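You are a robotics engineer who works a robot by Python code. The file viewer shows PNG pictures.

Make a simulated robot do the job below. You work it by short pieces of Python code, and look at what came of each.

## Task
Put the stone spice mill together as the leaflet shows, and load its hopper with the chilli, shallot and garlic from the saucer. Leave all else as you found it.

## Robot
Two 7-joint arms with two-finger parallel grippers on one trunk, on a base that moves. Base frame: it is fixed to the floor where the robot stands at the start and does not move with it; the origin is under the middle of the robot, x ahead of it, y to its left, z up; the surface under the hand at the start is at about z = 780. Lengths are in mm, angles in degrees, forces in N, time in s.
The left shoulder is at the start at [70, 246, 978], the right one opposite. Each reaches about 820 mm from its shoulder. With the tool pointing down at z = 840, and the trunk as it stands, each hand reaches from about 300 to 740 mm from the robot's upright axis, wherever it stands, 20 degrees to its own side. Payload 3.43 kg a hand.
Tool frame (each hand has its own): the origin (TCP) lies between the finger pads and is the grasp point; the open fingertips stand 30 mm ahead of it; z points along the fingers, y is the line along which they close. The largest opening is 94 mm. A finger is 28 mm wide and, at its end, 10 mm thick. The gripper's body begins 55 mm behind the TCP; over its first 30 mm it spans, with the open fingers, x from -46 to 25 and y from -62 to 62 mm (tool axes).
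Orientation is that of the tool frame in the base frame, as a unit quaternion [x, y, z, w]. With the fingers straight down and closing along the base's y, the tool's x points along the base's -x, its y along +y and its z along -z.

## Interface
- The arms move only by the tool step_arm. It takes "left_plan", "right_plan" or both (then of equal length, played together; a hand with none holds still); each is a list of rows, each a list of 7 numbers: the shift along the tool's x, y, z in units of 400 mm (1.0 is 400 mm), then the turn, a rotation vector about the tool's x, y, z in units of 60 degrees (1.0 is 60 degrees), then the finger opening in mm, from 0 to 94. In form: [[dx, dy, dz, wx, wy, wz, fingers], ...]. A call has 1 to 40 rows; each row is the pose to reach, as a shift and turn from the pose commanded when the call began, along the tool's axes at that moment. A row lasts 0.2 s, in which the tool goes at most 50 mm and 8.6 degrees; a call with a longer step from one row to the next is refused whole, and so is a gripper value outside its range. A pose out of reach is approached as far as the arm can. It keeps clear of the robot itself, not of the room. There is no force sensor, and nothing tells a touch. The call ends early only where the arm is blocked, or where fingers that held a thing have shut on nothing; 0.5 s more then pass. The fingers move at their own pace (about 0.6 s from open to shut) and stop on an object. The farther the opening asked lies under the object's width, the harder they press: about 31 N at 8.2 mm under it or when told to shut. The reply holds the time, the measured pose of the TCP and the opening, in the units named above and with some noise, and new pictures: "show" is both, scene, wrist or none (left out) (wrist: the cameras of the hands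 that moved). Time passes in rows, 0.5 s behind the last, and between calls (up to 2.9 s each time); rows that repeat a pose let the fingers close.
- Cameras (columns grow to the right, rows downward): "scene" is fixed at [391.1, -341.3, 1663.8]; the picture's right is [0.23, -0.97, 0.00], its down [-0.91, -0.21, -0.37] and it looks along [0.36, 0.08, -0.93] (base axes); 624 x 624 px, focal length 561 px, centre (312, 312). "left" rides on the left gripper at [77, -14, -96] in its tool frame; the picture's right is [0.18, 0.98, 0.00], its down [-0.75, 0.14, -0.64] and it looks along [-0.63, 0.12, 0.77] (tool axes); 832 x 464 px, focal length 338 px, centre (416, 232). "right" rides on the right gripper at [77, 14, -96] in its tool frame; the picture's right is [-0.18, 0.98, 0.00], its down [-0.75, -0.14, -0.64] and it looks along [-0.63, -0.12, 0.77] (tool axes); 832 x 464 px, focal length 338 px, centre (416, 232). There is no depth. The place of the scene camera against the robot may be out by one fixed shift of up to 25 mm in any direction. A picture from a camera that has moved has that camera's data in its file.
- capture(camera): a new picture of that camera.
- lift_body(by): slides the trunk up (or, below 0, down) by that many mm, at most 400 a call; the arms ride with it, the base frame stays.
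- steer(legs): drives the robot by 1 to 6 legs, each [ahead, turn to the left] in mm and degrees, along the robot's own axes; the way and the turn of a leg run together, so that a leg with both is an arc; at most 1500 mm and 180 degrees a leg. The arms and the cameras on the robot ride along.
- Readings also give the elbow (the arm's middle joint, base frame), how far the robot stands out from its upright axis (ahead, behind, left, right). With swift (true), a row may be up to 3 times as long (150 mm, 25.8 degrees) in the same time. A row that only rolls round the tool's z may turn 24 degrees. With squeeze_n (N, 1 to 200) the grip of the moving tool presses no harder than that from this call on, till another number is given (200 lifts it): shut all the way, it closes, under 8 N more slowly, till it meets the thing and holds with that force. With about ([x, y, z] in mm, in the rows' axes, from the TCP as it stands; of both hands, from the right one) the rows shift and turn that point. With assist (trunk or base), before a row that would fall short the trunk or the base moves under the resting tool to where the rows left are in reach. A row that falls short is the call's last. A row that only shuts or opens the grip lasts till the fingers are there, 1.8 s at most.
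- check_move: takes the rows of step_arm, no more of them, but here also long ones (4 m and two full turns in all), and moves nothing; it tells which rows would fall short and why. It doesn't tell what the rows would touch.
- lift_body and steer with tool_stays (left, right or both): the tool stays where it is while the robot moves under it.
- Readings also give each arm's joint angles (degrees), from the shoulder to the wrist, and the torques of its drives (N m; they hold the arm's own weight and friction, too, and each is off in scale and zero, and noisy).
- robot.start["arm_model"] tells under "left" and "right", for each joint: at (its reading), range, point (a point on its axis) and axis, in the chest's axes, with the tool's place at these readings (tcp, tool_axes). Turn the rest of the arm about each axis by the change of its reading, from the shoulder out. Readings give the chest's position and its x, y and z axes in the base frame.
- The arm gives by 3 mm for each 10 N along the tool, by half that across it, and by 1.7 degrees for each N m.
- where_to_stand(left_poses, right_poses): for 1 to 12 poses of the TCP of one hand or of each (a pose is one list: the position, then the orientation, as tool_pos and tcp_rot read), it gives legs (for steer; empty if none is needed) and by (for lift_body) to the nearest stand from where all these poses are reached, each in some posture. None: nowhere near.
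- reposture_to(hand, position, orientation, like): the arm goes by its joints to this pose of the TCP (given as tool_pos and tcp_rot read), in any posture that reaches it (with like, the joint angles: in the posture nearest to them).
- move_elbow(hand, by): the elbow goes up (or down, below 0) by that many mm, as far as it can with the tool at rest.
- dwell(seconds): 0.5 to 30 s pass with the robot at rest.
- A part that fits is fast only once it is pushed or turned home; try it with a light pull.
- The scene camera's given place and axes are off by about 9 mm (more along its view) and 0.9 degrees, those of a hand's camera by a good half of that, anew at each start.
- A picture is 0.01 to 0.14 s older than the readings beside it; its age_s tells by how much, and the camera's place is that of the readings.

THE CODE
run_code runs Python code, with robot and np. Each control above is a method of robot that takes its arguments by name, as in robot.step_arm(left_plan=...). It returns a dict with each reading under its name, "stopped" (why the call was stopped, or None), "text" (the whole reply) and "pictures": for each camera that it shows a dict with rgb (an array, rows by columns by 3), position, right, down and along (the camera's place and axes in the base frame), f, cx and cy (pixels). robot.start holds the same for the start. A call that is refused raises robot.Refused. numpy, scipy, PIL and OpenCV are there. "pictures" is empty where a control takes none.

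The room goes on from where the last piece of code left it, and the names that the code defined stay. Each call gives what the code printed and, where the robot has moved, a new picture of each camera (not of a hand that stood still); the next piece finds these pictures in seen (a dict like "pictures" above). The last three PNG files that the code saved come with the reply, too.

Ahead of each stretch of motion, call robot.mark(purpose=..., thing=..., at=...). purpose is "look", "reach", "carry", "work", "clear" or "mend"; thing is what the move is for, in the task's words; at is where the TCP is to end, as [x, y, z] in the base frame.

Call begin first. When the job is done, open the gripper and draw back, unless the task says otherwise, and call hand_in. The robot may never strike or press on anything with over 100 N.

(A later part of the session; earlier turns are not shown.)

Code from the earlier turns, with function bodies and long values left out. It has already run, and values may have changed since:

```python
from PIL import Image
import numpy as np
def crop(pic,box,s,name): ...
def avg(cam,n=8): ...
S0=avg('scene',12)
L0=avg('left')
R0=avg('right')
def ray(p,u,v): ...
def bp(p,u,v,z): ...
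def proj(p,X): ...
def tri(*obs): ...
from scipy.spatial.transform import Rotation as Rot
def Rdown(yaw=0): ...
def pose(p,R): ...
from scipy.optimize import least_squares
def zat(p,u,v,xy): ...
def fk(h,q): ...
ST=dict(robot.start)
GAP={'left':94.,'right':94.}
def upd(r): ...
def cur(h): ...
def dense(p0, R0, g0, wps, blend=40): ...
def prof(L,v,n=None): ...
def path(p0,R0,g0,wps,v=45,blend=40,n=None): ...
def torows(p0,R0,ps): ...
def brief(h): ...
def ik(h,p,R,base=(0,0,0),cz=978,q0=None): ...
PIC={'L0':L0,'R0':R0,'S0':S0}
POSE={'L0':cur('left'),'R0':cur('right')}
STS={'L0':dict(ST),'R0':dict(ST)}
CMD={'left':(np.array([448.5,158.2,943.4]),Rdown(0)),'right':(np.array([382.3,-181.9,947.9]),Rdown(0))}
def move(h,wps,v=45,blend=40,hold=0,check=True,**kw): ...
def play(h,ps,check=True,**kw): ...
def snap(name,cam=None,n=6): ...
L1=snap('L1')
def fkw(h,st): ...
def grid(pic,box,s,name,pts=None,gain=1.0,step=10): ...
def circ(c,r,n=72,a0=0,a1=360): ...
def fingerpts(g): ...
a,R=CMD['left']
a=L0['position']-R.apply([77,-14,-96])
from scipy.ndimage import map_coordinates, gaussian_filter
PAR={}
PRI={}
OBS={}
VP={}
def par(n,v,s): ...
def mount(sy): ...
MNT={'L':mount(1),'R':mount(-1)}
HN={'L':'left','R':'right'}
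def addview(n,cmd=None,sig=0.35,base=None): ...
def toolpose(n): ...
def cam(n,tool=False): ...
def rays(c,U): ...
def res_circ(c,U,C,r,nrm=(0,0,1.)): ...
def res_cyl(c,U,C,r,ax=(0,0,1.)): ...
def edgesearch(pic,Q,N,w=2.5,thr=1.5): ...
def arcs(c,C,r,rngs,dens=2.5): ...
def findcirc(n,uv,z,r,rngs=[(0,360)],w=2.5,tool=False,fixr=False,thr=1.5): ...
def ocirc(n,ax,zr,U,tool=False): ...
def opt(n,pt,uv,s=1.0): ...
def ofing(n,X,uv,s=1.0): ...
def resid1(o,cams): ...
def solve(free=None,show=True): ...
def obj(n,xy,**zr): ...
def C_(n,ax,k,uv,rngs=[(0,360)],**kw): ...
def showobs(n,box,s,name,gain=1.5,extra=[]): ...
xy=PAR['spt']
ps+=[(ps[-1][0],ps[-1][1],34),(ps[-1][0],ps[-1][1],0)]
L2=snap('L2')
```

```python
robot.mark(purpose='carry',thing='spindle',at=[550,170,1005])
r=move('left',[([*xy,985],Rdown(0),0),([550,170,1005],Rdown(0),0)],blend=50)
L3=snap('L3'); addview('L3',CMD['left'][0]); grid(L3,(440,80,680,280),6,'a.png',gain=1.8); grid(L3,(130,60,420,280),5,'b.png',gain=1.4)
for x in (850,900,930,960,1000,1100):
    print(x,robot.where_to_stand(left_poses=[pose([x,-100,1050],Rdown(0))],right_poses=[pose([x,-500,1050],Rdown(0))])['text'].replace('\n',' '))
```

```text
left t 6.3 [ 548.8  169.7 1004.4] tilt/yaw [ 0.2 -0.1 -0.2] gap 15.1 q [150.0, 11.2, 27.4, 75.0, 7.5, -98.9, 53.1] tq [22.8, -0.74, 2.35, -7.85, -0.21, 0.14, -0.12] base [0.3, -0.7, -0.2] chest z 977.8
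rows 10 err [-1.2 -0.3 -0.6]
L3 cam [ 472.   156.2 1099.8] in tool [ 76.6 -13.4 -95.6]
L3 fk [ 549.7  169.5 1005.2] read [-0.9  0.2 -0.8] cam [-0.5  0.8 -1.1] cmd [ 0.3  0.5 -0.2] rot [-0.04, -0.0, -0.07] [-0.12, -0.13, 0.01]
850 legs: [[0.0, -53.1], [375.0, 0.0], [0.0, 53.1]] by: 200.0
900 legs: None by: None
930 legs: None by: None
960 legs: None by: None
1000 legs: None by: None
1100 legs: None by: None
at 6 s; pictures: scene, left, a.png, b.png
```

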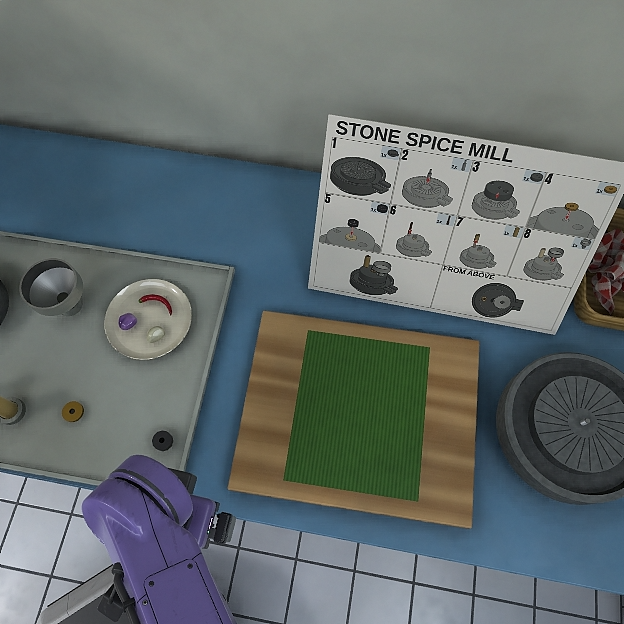

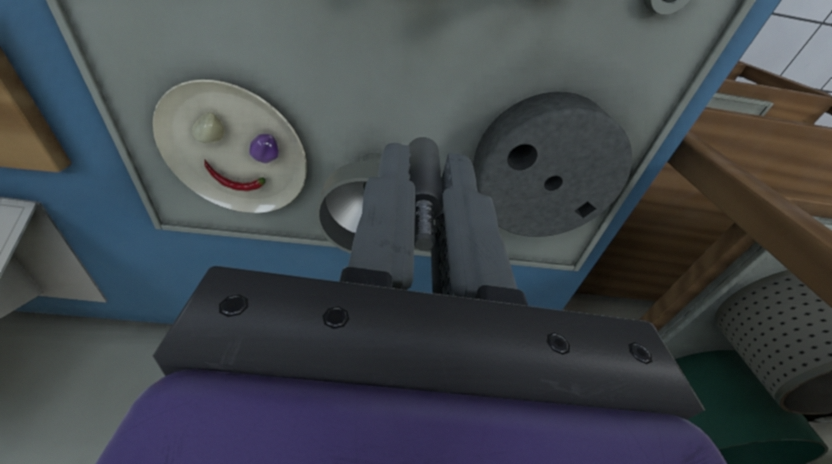

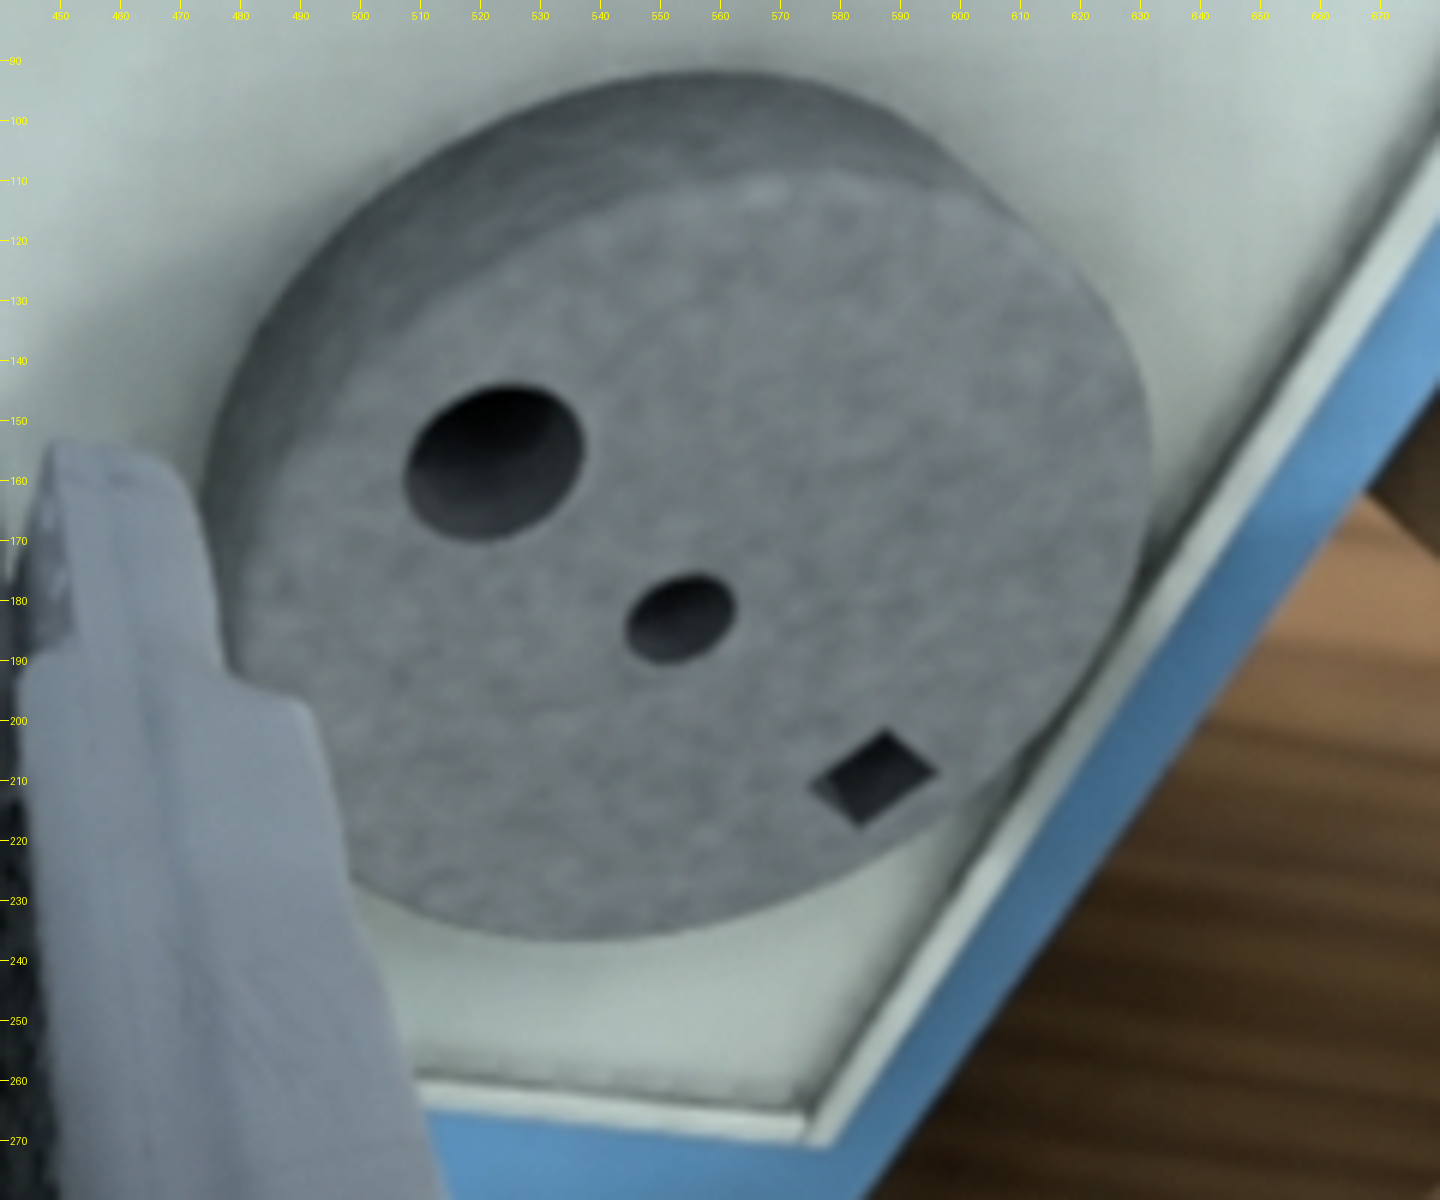

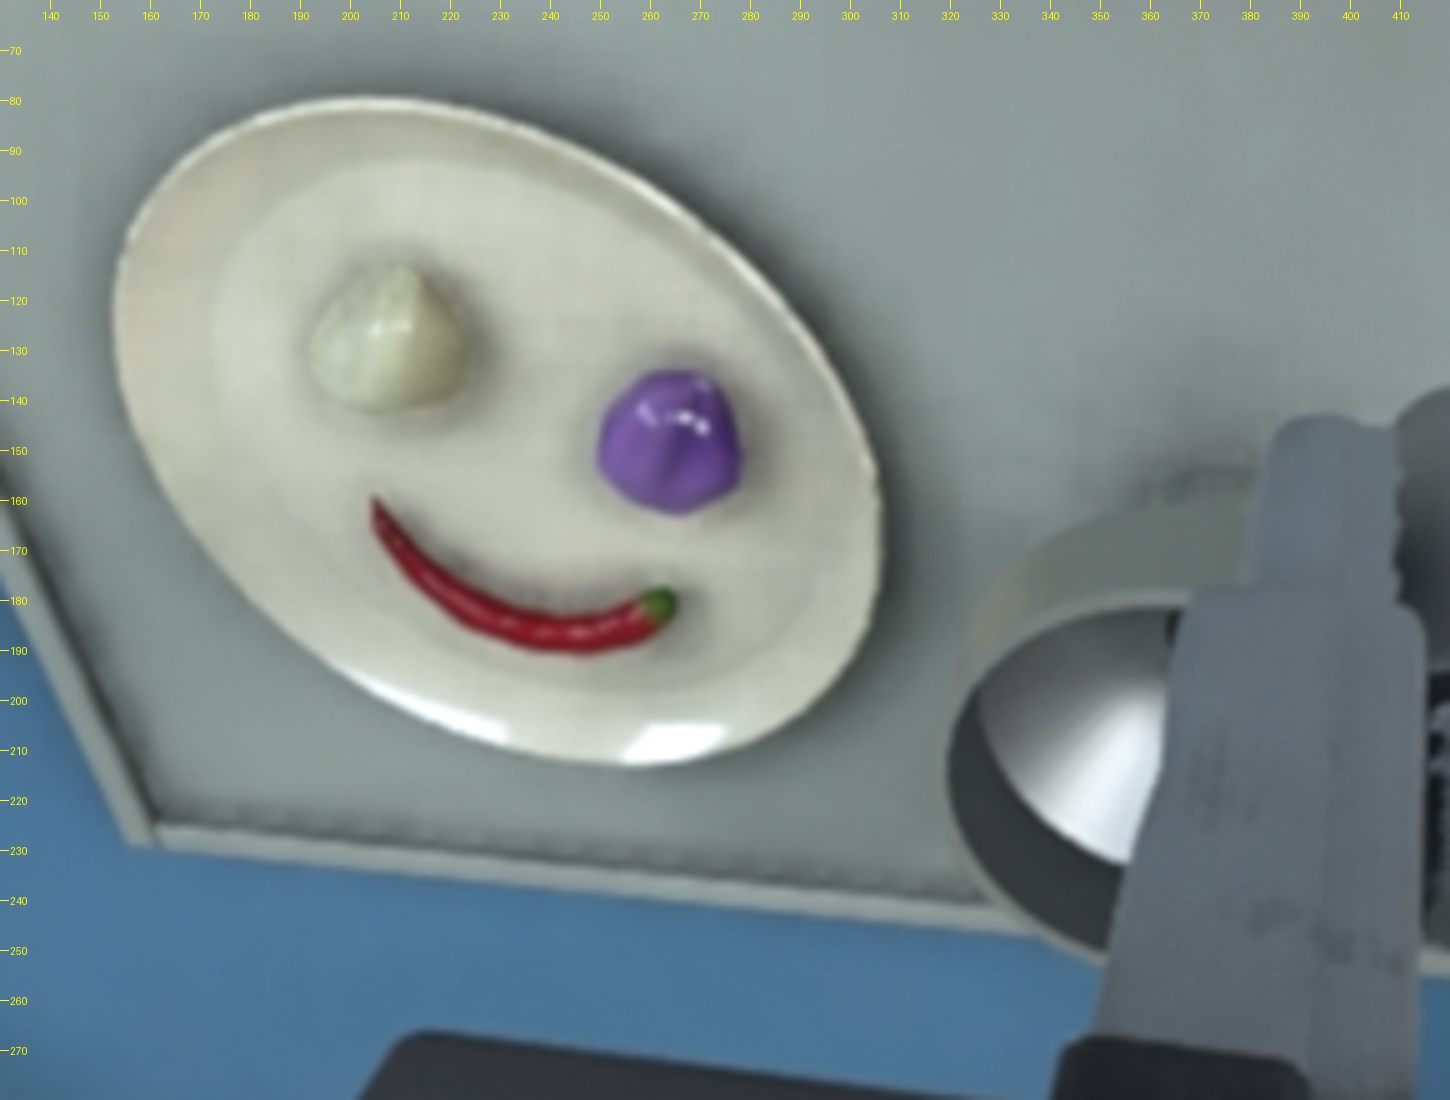

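```python
del OBS[('L1','sps_t','c')]
C_('L2','sph','i',None,[(150,240)]);C_('L2','pgh','o',None,[(40,250)]);C_('L2','pgh','i',None,[(60,220)]);C_('L2','slh','o',None,[(50,150)])
obj('fh',[595,270],t=(830,13)); obj('ru',[630,303],t=(830,9),b=(785,72),o=(830,72))
C_('L3','fh','t',(522.5,157));C_('L0','fh','t',(508,285));C_('L3','ru','t',(553.5,183))
solve(show=['fh'])
PAR['ru_t'][0]=PAR['ru_o'][0]=PAR['fh_t'][0]; PAR['ru'][:]=bp(cam('L3'),553.5,183,PAR['fh_t'][0])[:2]
def same(a,b,s=0.1,d=0): OBS[('same',a,b)]=('x','-',lambda:np.array([(PAR[a][0]-PAR[b][0]-d)/s]),(a,b))
same('ru_t','fh_t')
C_('L3','ru','o',None,[(-30,25),(90,130)],w=4);C_('L3','ru','b',None,[(150,270)],w=4);C_('L1','ru','b',None,[(95,170)],w=4);C_('L0','ru','b',None,[(210,280)],w=4)
obj('wa',[490,68],o=(790,16),i=(790,4.5)); obj('nu',[478,-87],o=(798,16),i=(798,4))
C_('L0','wa','o',(296,122),[(215,290)],w=3);C_('R0','wa','i',(747,165.5));C_('S0','wa','i',(72,411.3),w=1.5);C_('S0','wa','o',(72,411.3),[(0,180)]);C_('R0','wa','o',(747,165),[(-30,120)],w=3)
same('wa_o','wa_i')
C_('L0','nu','i',(55,68));C_('S0','nu','i',(161.7,440.3),w=1.5)
solve()
showobs('L3',(440,80,680,280),5,'a.png')
def montage(items,name,cols=3):
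    ims=[grid(PIC[n],(int(u-w),int(v-w),int(u-w)+2*w,int(v-w)+2*w),480/(2*w),None,pts,g,step=5 if w<25 else 10) for n,u,v,w,g,pts in [tuple(i)+(None,)*(6-len(i)) for i in items]]
    M=Image.new('RGB',(480*cols,480*((len(ims)+cols-1)//cols)))
    for i,im in enumerate(ims): M.paste(im,(480*(i%cols),480*(i//cols)))
    M.save(name)
montage([('S0',229,489,15,1.3),('S0',285,480,15,1.3),('S0',419,500,15,1.3),('R0',409,156,15,1.3),('R0',328,206,15,1.3),('R0',137,248,15,1.3),('S0',234,267,15,1.3),('L3',156,228,15,1.3),('L2',215,140,45,2.5)],'b.png')
montage([('S0',584,421,15,1.5),('R0',42,398,15,1.5),('L3',424,190,65,1.8),('S0',308,288,15,1.3),('L3',35,202,15,1.3),('L0',48,298,15,1.3)],'c.png')
```

```text
L2 circ [463.05, 343.57, 8.71] z 797.2684784025053 n 10 / 11 rms 0.18
L2 circ [469.0, 253.59, 18.86] z 798.7502599588112 n 61 / 61 rms 0.11
L2 circ [468.42, 253.7, 12.2] z 799.1993600613966 n 28 / 30 rms 0.23
L2 circ [473.5, 163.75, 21.03] z 796.6485411182936 n 37 / 37 rms 0.06
L3 circ [600.06, 272.16, 12.93] z 830.0 n 34 / 34 rms 0.13
L0 circ [599.12, 271.76, 12.9] z 830.0 n 28 / 28 rms 0.08
L3 circ [620.14, 311.27, 8.22] z 830.0 n 24 / 24 rms 0.09
fh [600.89, 272.8] +- [1.1, 0.72]
fh_t [828.59, 13.0] +- [1.33, 0.09]
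bad [(('L2', 'pgh_i', 'c'), 4.0)]
L3 circ [615.72, 310.64, 73.36] z 828.5891870492017 n 32 / 39 rms 0.33
L3 circ [621.18, 312.27, 70.32] z 785.0 n 53 / 53 rms 0.13
L1 circ [622.23, 309.77, 71.92] z 785.0 n 33 / 33 rms 0.14
L0 circ [620.98, 312.9, 70.8] z 785.0 n 25 / 25 rms 0.09
L0 circ [493.81, 70.52, 16.97] z 790.0 n 11 / 11 rms 0.26
R0 circ [494.24, 71.97, 4.38] z 790.0 n 24 / 24 rms 0.08
S0 circ [478.06, 64.79, 4.14] z 790.0 n 24 / 24 rms 0.07
S0 circ [478.03, 64.48, 16.12] z 790.0 n 12 / 12 rms 0.13
R0 circ [494.13, 71.84, 16.13] z 790.0 n 20 / 20 rms 0.1
L0 circ [481.57, -86.7, 3.97] z 798.0 n 24 / 24 rms 0.05
S0 circ [466.9, -88.55, 3.91] z 798.0 n 24 / 24 rms 0.07
mL [0.46, -1.69, -0.6, -1.22, -0.5, -0.78] +- [0.5, 0.42, 0.72, 0.14, 0.13, 0.1]
mR [-3.71, -3.15, 5.16, -0.29, 0.05, 0.25] +- [0.76, 0.92, 0.82, 0.28, 0.33, 0.17]
mS [7.55, 2.12, 4.3, 0.4, 0.03, 0.26] +- [7.75, 8.05, 9.56, 0.52, 0.49, 0.29]
sph [465.24, 343.2] +- [0.54, 0.37]
sph_o [795.63, 16.04] +- [0.9, 0.07]
sph_i [796.06, 9.78] +- [0.9, 0.08]
spt [463.53, 343.28] +- [13.61, 2.46]
spt_t [851.63, 3.89] +- [26.56, 0.65]
sps [460.0, 345.0] +- [30.0, 30.0]
sps_t [831.0, 7.3] +- [30.0, 10.0]
pgh [469.71, 253.12] +- [0.52, 0.36]
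pgh_o [798.66, 18.87] +- [0.81, 0.05]
pgh_i [798.83, 12.37] +- [0.82, 0.07]
slh [474.31, 163.16] +- [0.58, 0.4]
slh_o [797.13, 21.03] +- [0.84, 0.07]
slh_i [798.0, 14.0] +- [30.0, 10.0]
slt [473.8, 163.43] +- [0.55, 0.36]
slt_o [849.64, 12.94] +- [0.82, 0.07]
slt_i [849.44, 7.56] +- [0.81, 0.04]
fh [601.79, 272.08] +- [0.73, 0.47]
fh_t [829.6, 13.0] +- [0.9, 0.07]
ru [621.66, 311.33] +- [0.78, 0.52]
ru_t [829.61, 8.25] +- [0.9, 0.09]
ru_b [785.32, 69.45] +- [0.97, 0.18]
ru_o [818.31, 78.76] +- [1.4, 0.72]
wa [493.28, 69.59] +- [1.1, 0.81]
wa_o [794.25, 15.99] +- [1.95, 0.13]
wa_i [794.28, 4.3] +- [1.94, 0.07]
nu [481.23, -84.48] +- [1.16, 1.57]
nu_o [798.0, 16.0] +- [30.0, 10.0]
nu_i [803.46, 3.92] +- [1.81, 0.06]
bad [(('L2', 'pgh_i', 'c'), 4.0), (('L3', 'ru_o', 'c'), 14.9)]
at 6 s; pictures: a.png, b.png, c.png
```

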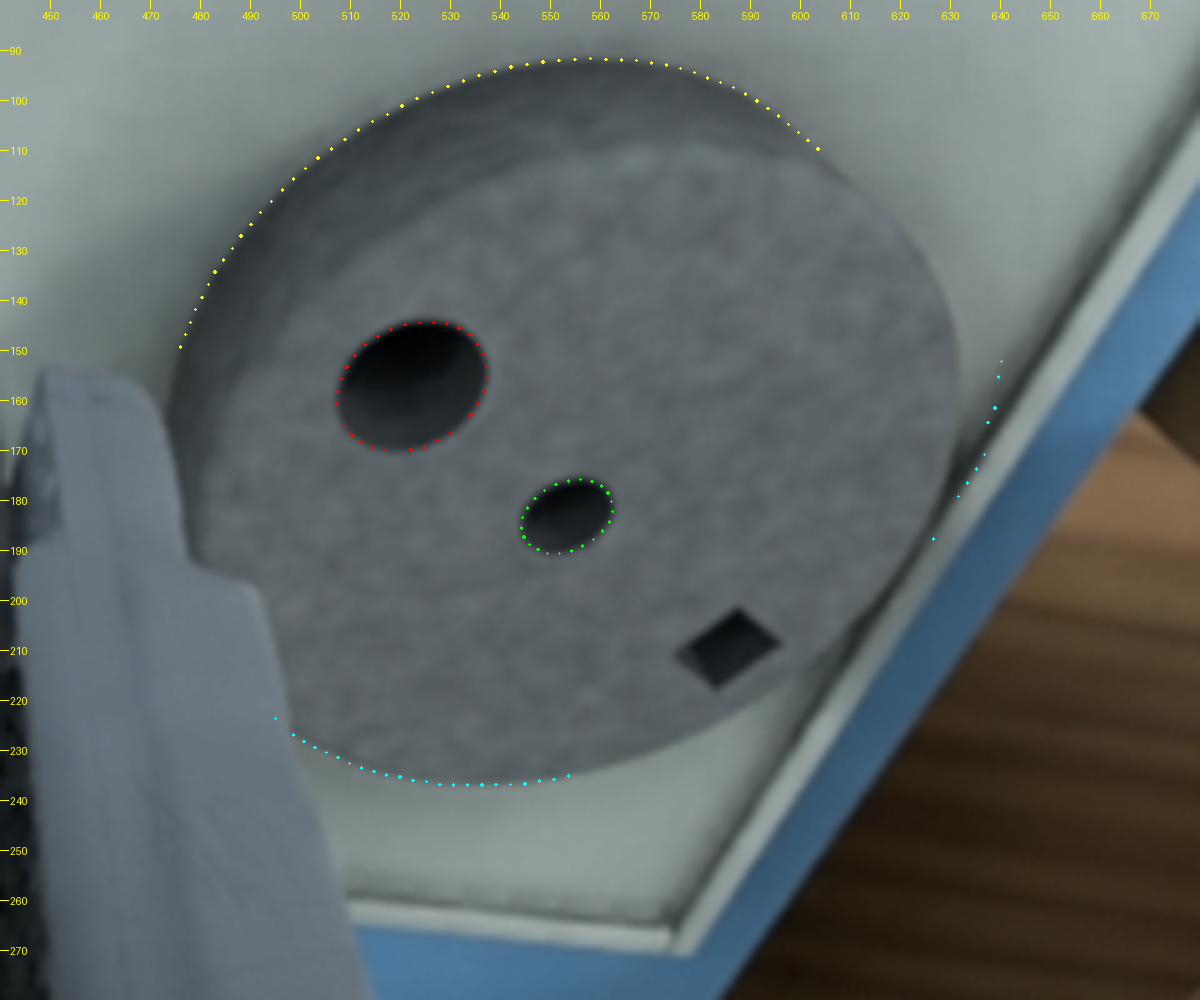

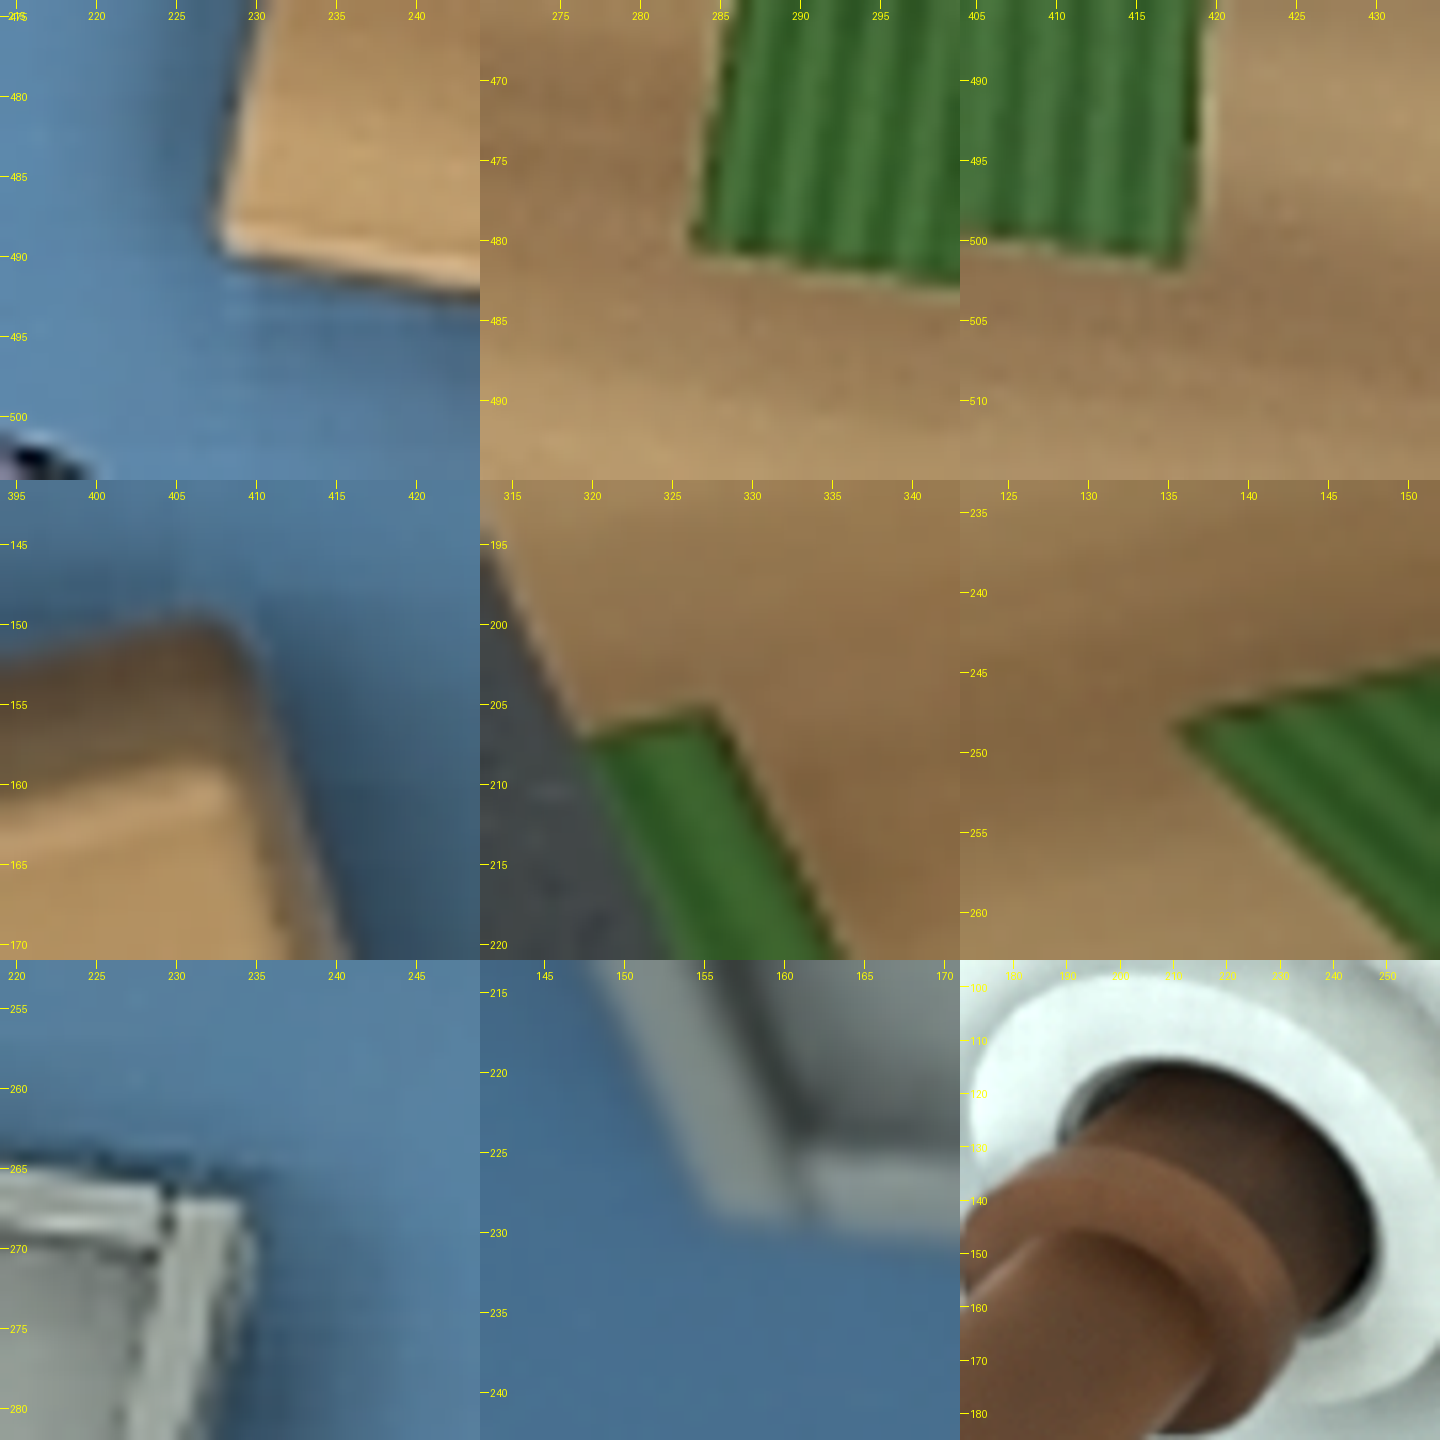

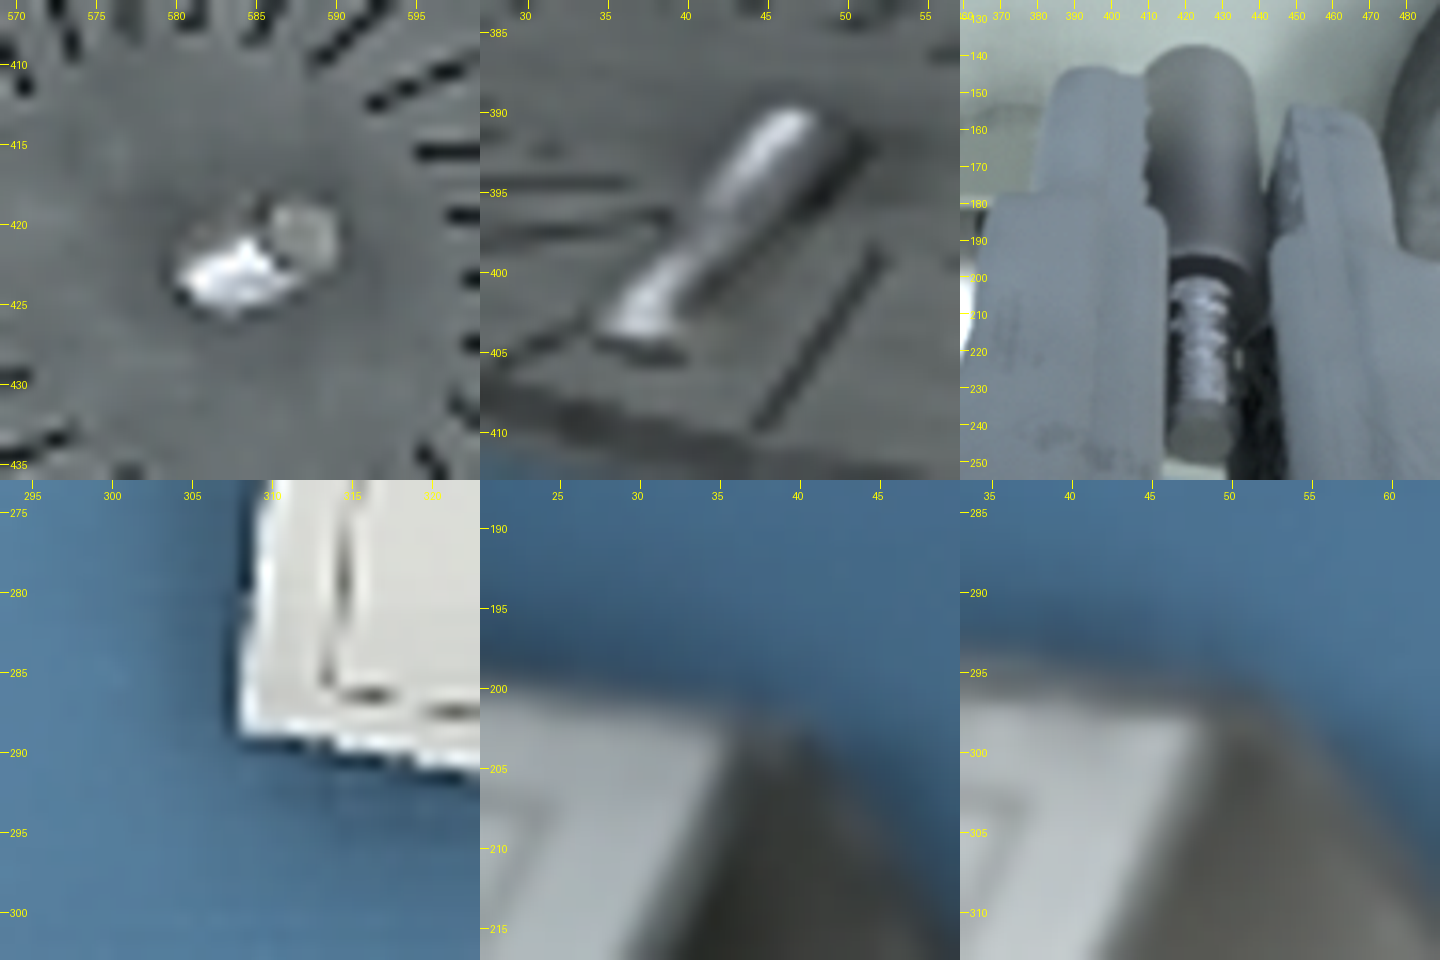

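```python
for k in [('L3','ru_o','c'),('L2','pgh_i','c'),('L2','sph_i','c')]: del OBS[k]
PAR['ru_o'][:]=[829,69.5]
C_('L3','ru','o',None,[(-30,35),(100,135)],w=2)
def pt(name,*obs,s=0.5):
    if name not in PAR: par(name,tri(*[(cam(n),u,v) for n,u,v in obs])[0],50)
    for n,u,v in obs: opt(n,name,(u,v),s)
pt('mat1',('S0',283.0,480.6),('R0',327.7,205.3)); pt('mat2',('S0',418.2,501.5),('R0',135.2,248.5)); pt('tray1',('S0',234.2,266.8),('L3',155.3,229.2))
pt('leaf1',('S0',307.8,288.8),('L3',35.7,203),('L0',48.7,298)); pt('pintop',('S0',588,420.8),('R0',37.2,404.8)); pt('pinbase',('S0',582.7,423),('R0',48,391.3),s=.8)
solve()
obj('bed',PAR['pinbase'][:2],f=(PAR['pinbase'][2],70),ro=(PAR['pinbase'][2]-10,110),ri=(PAR['pinbase'][2]-10,100))
ex=lambda n:[proj(cam(n),circ([*PAR['bed'],PAR[k][0]],PAR[k][1])) for k in('bed_f','bed_ro','bed_ri')]
grid(S0,(480,335,624,520),6,'a.png',ex('S0'),1.5); grid(R0,(0,280,200,464),5,'b.png',ex('R0'),1.5)
```

```text
L3 circ [621.73, 310.23, 69.22] z 829.0 n 41 / 43 rms 0.15
mL [-0.74, -2.33, -1.29, -0.71, -0.23, -0.5] +- [0.48, 0.42, 0.7, 0.14, 0.12, 0.08]
mR [-4.03, -3.12, 5.19, -0.16, 0.04, 0.03] +- [0.74, 0.8, 0.77, 0.27, 0.27, 0.15]
mS [9.62, 4.34, 2.69, 0.12, 0.11, 0.44] +- [5.78, 6.71, 4.52, 0.39, 0.43, 0.13]
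sph [464.36, 343.46] +- [0.53, 0.38]
sph_o [796.68, 15.99] +- [0.92, 0.07]
sph_i [797.12, 9.75] +- [0.93, 0.08]
spt [463.55, 343.38] +- [13.35, 2.59]
spt_t [851.62, 3.89] +- [26.67, 0.65]
sps [460.0, 345.0] +- [30.0, 30.0]
sps_t [831.0, 7.3] +- [30.0, 10.0]
pgh [468.89, 253.66] +- [0.49, 0.37]
pgh_o [798.85, 18.84] +- [0.8, 0.06]
pgh_i [799.22, 12.33] +- [0.84, 0.09]
slh [473.48, 163.78] +- [0.5, 0.41]
slh_o [796.79, 21.01] +- [0.82, 0.07]
slh_i [798.0, 14.0] +- [30.0, 10.0]
slt [473.44, 163.84] +- [0.47, 0.36]
slt_o [849.02, 12.97] +- [0.8, 0.07]
slt_i [848.94, 7.53] +- [0.79, 0.04]
fh [600.14, 272.05] +- [0.71, 0.45]
fh_t [829.59, 12.95] +- [0.9, 0.07]
ru [620.18, 311.23] +- [0.76, 0.49]
ru_t [829.58, 8.22] +- [0.9, 0.09]
ru_b [786.05, 69.84] +- [0.97, 0.18]
ru_o [827.79, 69.33] +- [1.11, 0.37]
wa [492.49, 70.03] +- [0.86, 0.7]
wa_o [792.74, 15.99] +- [1.69, 0.12]
wa_i [792.78, 4.3] +- [1.68, 0.07]
nu [480.03, -83.76] +- [0.78, 1.05]
nu_o [798.0, 16.0] +- [30.0, 10.0]
nu_i [802.08, 3.91] +- [1.41, 0.06]
mat1 [463.97, -277.41, 798.65] +- [1.25, 1.35, 2.18]
mat2 [479.15, -478.14, 798.18] +- [1.45, 2.53, 2.61]
tray1 [791.19, -109.21, 791.89] +- [2.04, 1.4, 2.06]
leaf1 [783.14, -241.8, 782.86] +- [2.05, 1.71, 1.91]
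pintop [635.68, -687.56, 862.92] +- [2.46, 4.2, 3.5]
pinbase [635.11, -687.04, 847.37] +- [2.58, 4.39, 3.69]
bad []
at 6 s; pictures: a.png, b.png
```

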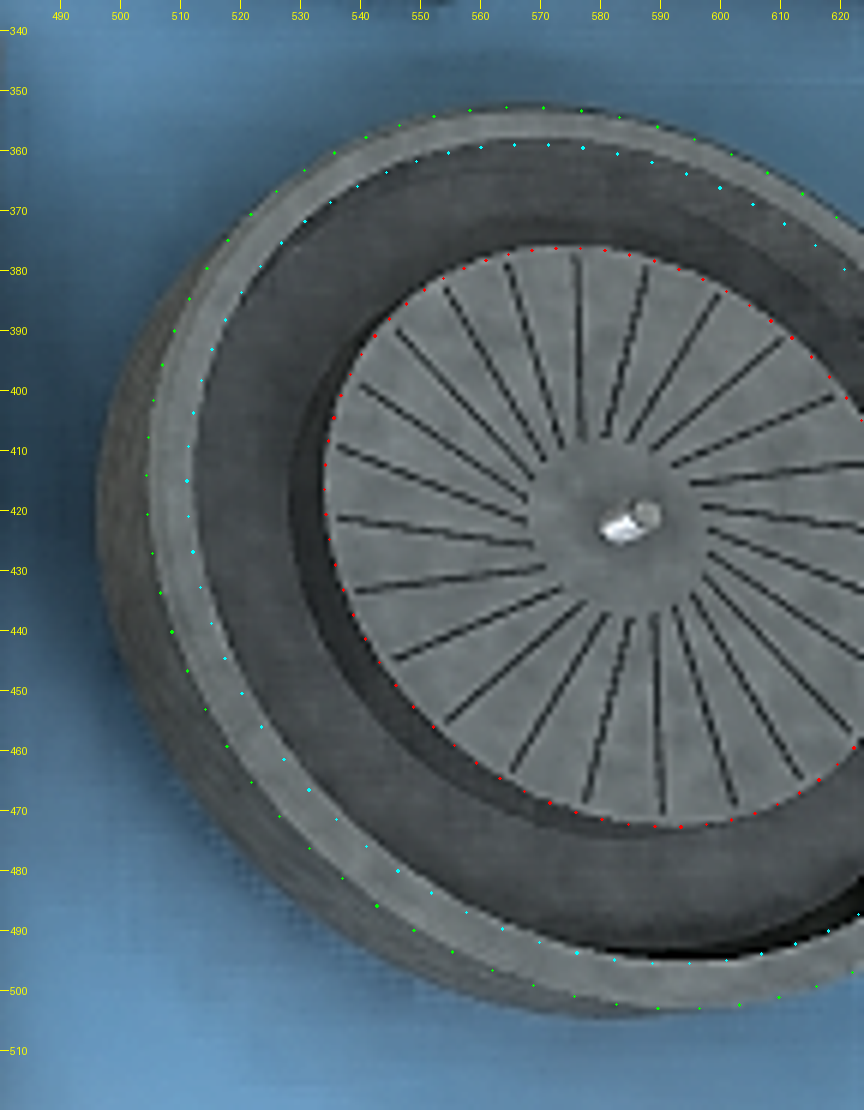

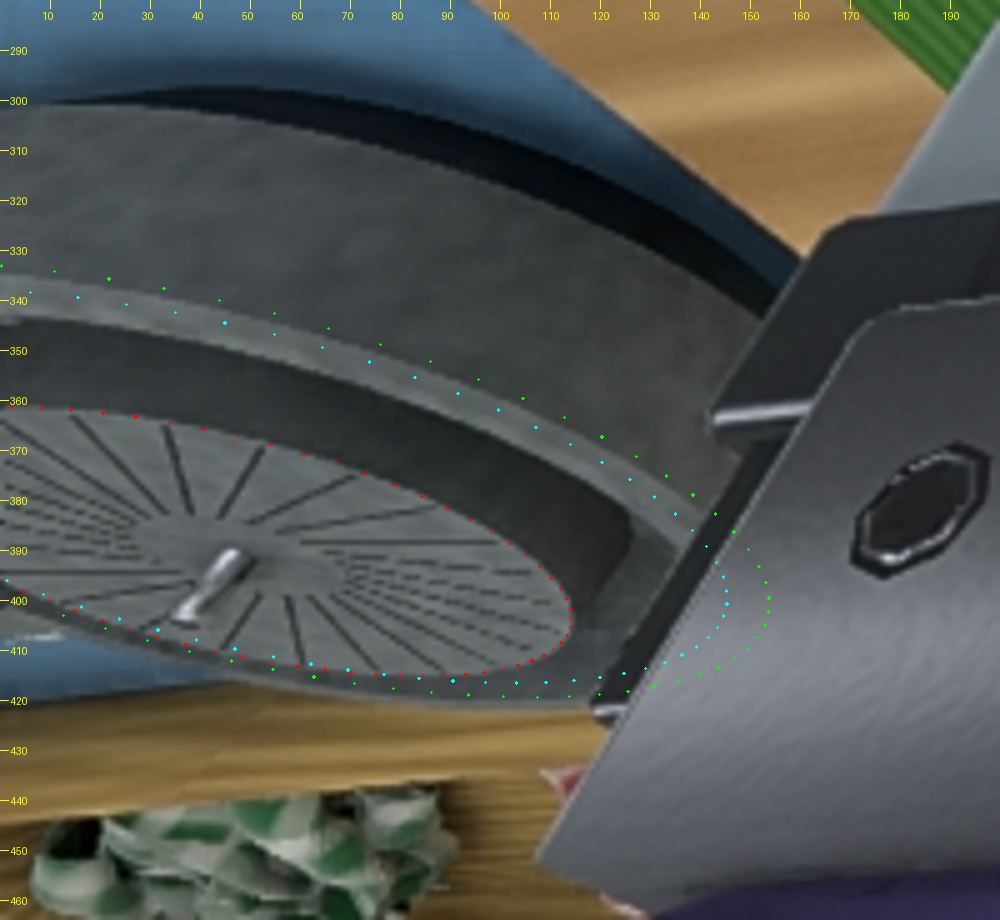

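```python
def basepose():
    C=np.array(ST['chest axes']).T; return np.array(ST['chest position'],float),Rot.from_euler('z',np.arctan2(C[1,0],C[0,0]))
def ride(fn):
    b0,Rb0=basepose(); r=upd(fn()); b1,Rb1=basepose(); D=Rb1*Rb0.inv()
    for h in CMD:
        CMD[h]=(b1+D.apply(CMD[h][0]-b0),D*CMD[h][1]); brief(h); print('  cmd',CMD[h][0],'fk',fkw(h,ST)[0])
    print('chest',ST['chest position'],ST['chest axes'],'stands out',ST['stands out']); return r
robot.mark(purpose='carry',thing='spindle',at=[630,-684,1005])
r=ride(lambda:robot.steer(legs=[[60,-60],[300,0]]))
L4=snap('L4'); par('b1',[0,0,0],[4,4,.4]); addview('L4',CMD['left'][0],base='b1'); grid(L4,(230,0,630,280),3.8,'a.png',gain=1.8)
```

```text
left t 11.3 [ 619.4 -679.7 1003.6] tilt/yaw [  0.3   0.  -60.4] gap 15.1 q [150.0, 11.2, 27.4, 75.0, 7.6, -98.8, 53.1] tq [23.34, -0.55, 2.2, -7.9, -0.1, 0.02, -0.08] base [195.4, -286.9, -60.2] chest z 977.9
  cmd [ 619.9 -681.4 1005.1] fk [ 618.9 -681.7 1004.7]
right t 11.3 [ 232.6 -711.1  946.8] tilt/yaw [  0.    0.  -60.2] gap 94.1 q [169.7, 35.1, 32.1, 122.0, -12.0, -86.2, 69.9] tq [8.55, -1.69, 4.43, -6.52, 0.18, 0.01, 0.02] base [195.4, -286.9, -60.2] chest z 977.9
  cmd [ 231.2 -711.1  948. ] fk [ 230.3 -711.7  947.2]
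chest [198.3, -289.4, 977.9] [[0.4976, -0.8674, -0.0013], [0.8674, 0.4976, 0.0], [0.0006, -0.0011, 1.0]] stands out [611.0, 272.0, 360.0, 476.0]
L4 cam [ 568.1 -621.7 1101.2] in tool [ 75.8 -15.5 -97.6]
L4 fk [ 618.9 -681.7 1004.7] read [ 0.5  2.  -1.1] cam [-0.2  0.3  0.6] cmd [1.  0.3 0.4] rot [0.15, -0.09, -0.1] [0.07, 0.03, 0.11]
at 11 s; pictures: scene, right, left, a.png
```

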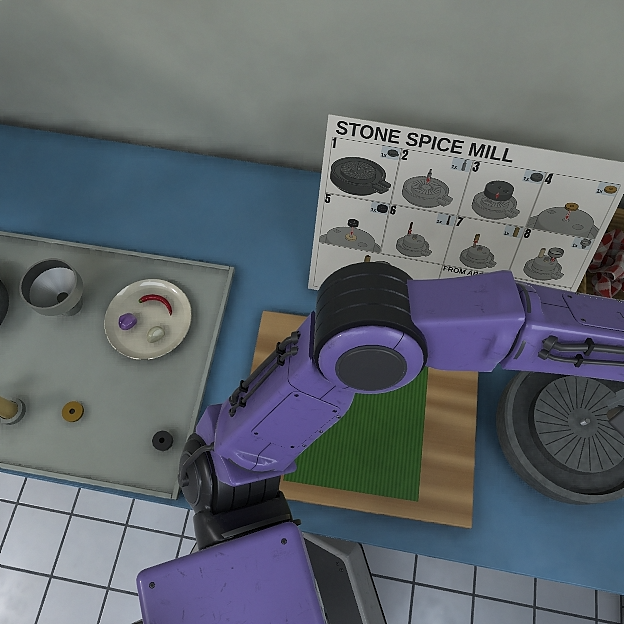

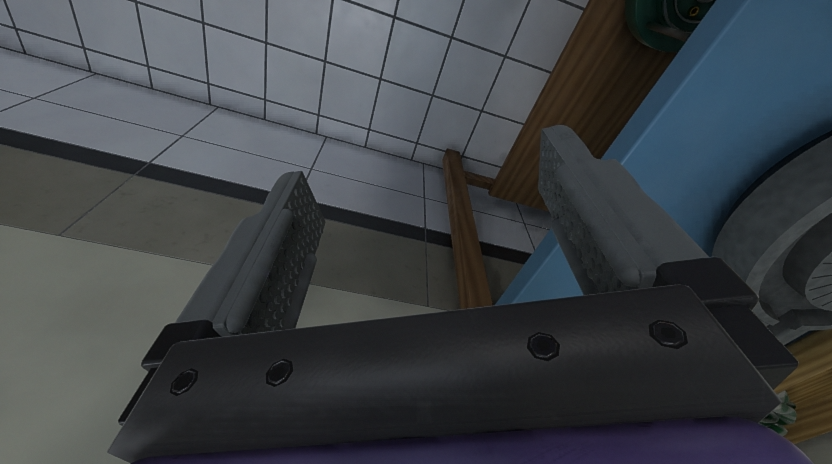

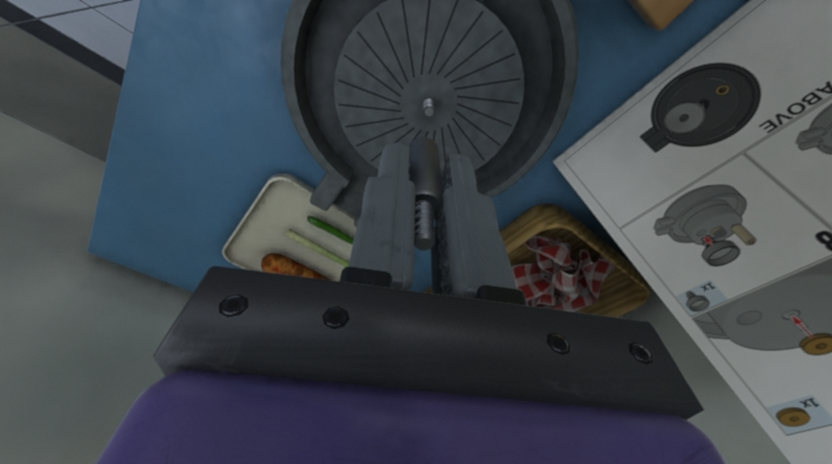

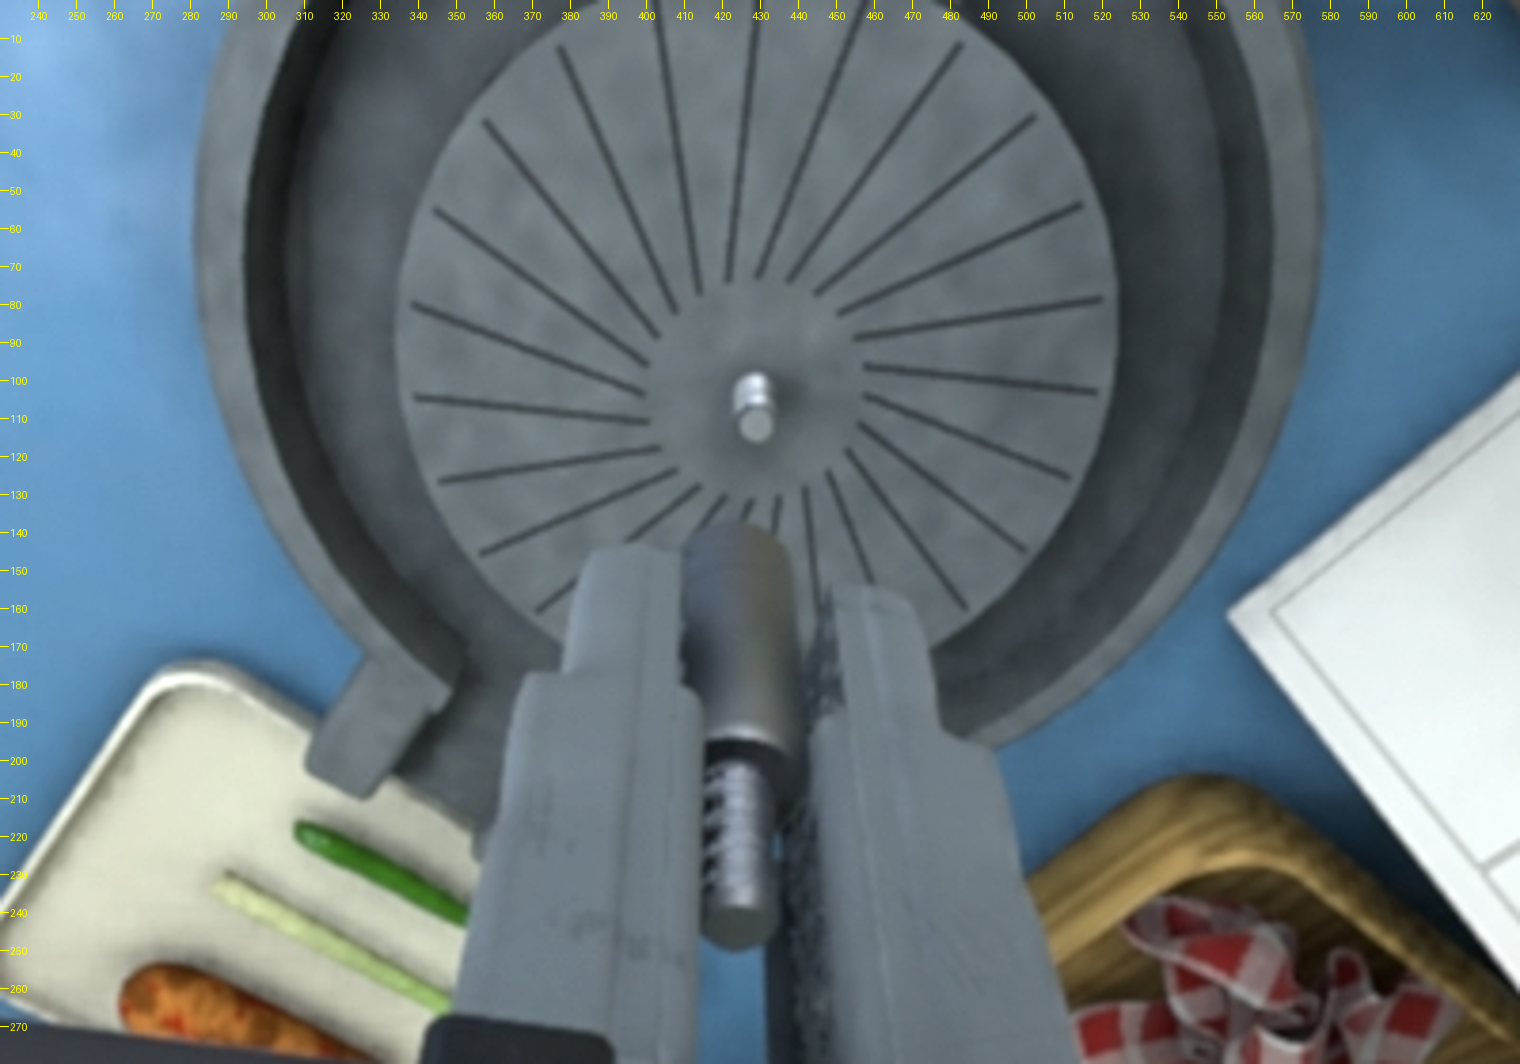

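```python
R4=snap('R4'); addview('R4',CMD['right'][0],base='b1'); S4=snap('S4')
PAR['bed_ro'][:]=[841,110];PAR['bed_ri'][:]=[841,100]; par('bed_p',[863,3],[30,10]); par('bed_pb',[847,3.8],[30,10]); same('bed_ro','bed_ri'); same('bed_pb','bed_f')
C_('S0','bed','f',None,[(-30,220)]);C_('S0','bed','ri',None,[(-10,205)]);C_('R0','bed','f',None,[(-20,140)]);C_('R0','bed','ri',None,[(80,140)])
Bc=bp(cam('L4'),428.3,103,PAR['bed_f'][0]); print(Bc)
C_('L4','bed','f',Bc,[(-25,85),(155,255)],w=3);C_('L4','bed','ri',[*Bc[:2],841],[(-25,55),(180,245)],w=3);C_('L4','bed','p',(429,111.5),w=1.2);C_('L4','bed','pb',(428.5,103.3),[(60,180)],w=1.2)
pt('leaf2',('S0',555.2,335.2),('L4',552.5,162))
solve(show=['m','bed','b1','pin'])
# spindle in the tool frame
c=cam('L4',True)
ex=[proj(c,circ([-0.7,0,z],r)) for z,r in[(54,7.8),(9,7.8),(-10,3.9)]]
grid(L4,(380,90,470,260),7,'a.png',ex+[proj(cam('L4'),circ([*PAR['bed'],PAR[k][0]],PAR[k][1],24)) for k in('bed_p','bed_pb')],1.8)
Image.fromarray(L4['rgb']).crop((600,30,832,450)).rotate(180).resize((232*3,420*3),Image.BICUBIC).save('b.png')
for z in(100,200,300): print(z,bp(cam('R4'),590,0,z),bp(cam('R4'),492,190,z))
print('leg',bp(cam('R4'),452,152,0))
print('spout',[bp(cam('L4'),u,v,841) for u,v in[(326,171),(310,201),(326,210),(349,182)]])
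```

```text
R4 cam [ 205.9 -636.5 1042.6] in tool [ 78.   14.  -95.8]
R4 fk [ 230.3 -711.7  947.2] read [ 2.3  0.6 -0.4] cam [ 1.8  1.5 -0.6] cmd [0.9 0.7 0.8] rot [-0.0, -0.07, -0.11] [-0.03, 0.01, -0.14]
S0 circ [635.7, -687.14, 70.17] z 847.3657816604469 n 83 / 83 rms 0.13
S0 circ [636.03, -687.61, 100.17] z 841.0 n 95 / 95 rms 0.14
R0 circ [635.09, -686.75, 70.12] z 847.3657816604469 n 55 / 55 rms 0.12
R0 circ [636.9, -689.98, 99.81] z 841.0 n 26 / 26 rms 0.09
[ 632.3 -688.   847.4]
L4 circ [632.96, -688.29, 70.01] z 847.3657816604469 n 86 / 87 rms 0.11
L4 circ [633.26, -688.59, 100.16] z 841.0 n 59 / 59 rms 0.1
L4 circ [632.72, -688.14, 3.17] z 863.0 n 18 / 24 rms 0.31
L4 circ [632.11, -687.82, 2.85] z 847.0 n 8 / 8 rms 0.19
mL [-0.67, -2.25, -1.55, -0.69, -0.27, -0.5] +- [0.45, 0.35, 0.64, 0.12, 0.09, 0.07]
mR [-4.27, -3.0, 5.38, -0.12, -0.03, 0.03] +- [0.47, 0.51, 0.67, 0.11, 0.17, 0.09]
mS [5.37, 1.26, -0.21, 0.44, -0.0, 0.51] +- [3.84, 4.18, 2.9, 0.27, 0.23, 0.1]
mat1 [463.83, -277.58, 798.45] +- [1.05, 1.09, 1.83]
mat2 [478.64, -477.75, 798.5] +- [1.14, 1.93, 1.69]
pintop [634.35, -686.47, 863.23] +- [1.84, 2.79, 1.64]
pinbase [633.8, -685.92, 847.75] +- [2.0, 3.0, 1.9]
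bed [634.3, -686.2] +- [1.67, 2.64]
bed_f [847.52, 69.99] +- [1.46, 0.39]
bed_ro [842.6, 110.0] +- [1.43, 10.0]
bed_ri [842.6, 99.66] +- [1.42, 0.54]
b1 [0.44, 0.74, 0.16] +- [2.21, 2.76, 0.26]
bed_p [863.58, 2.97] +- [1.47, 0.07]
bed_pb [847.51, 3.65] +- [1.46, 0.13]
bad [(('L4', 'bed_pb', 'c'), 5.2)]
100 [ 612.4 -595.   100. ] [  642.4 -1131.7   100. ]
200 [ 569. -600.  200.] [  595.8 -1079.5   200. ]
300 [ 525.7 -605.   300. ] [  549.3 -1027.3   300. ]
leg [  492.4 -1094.2     0. ]
spout [array([ 606.9, -790.9,  841. ]), array([ 612.3, -829.1,  841. ]), array([ 629.3, -828.4,  841. ]), array([ 628.6, -787.2,  841. ])]
at 11 s; pictures: a.png, b.png
```

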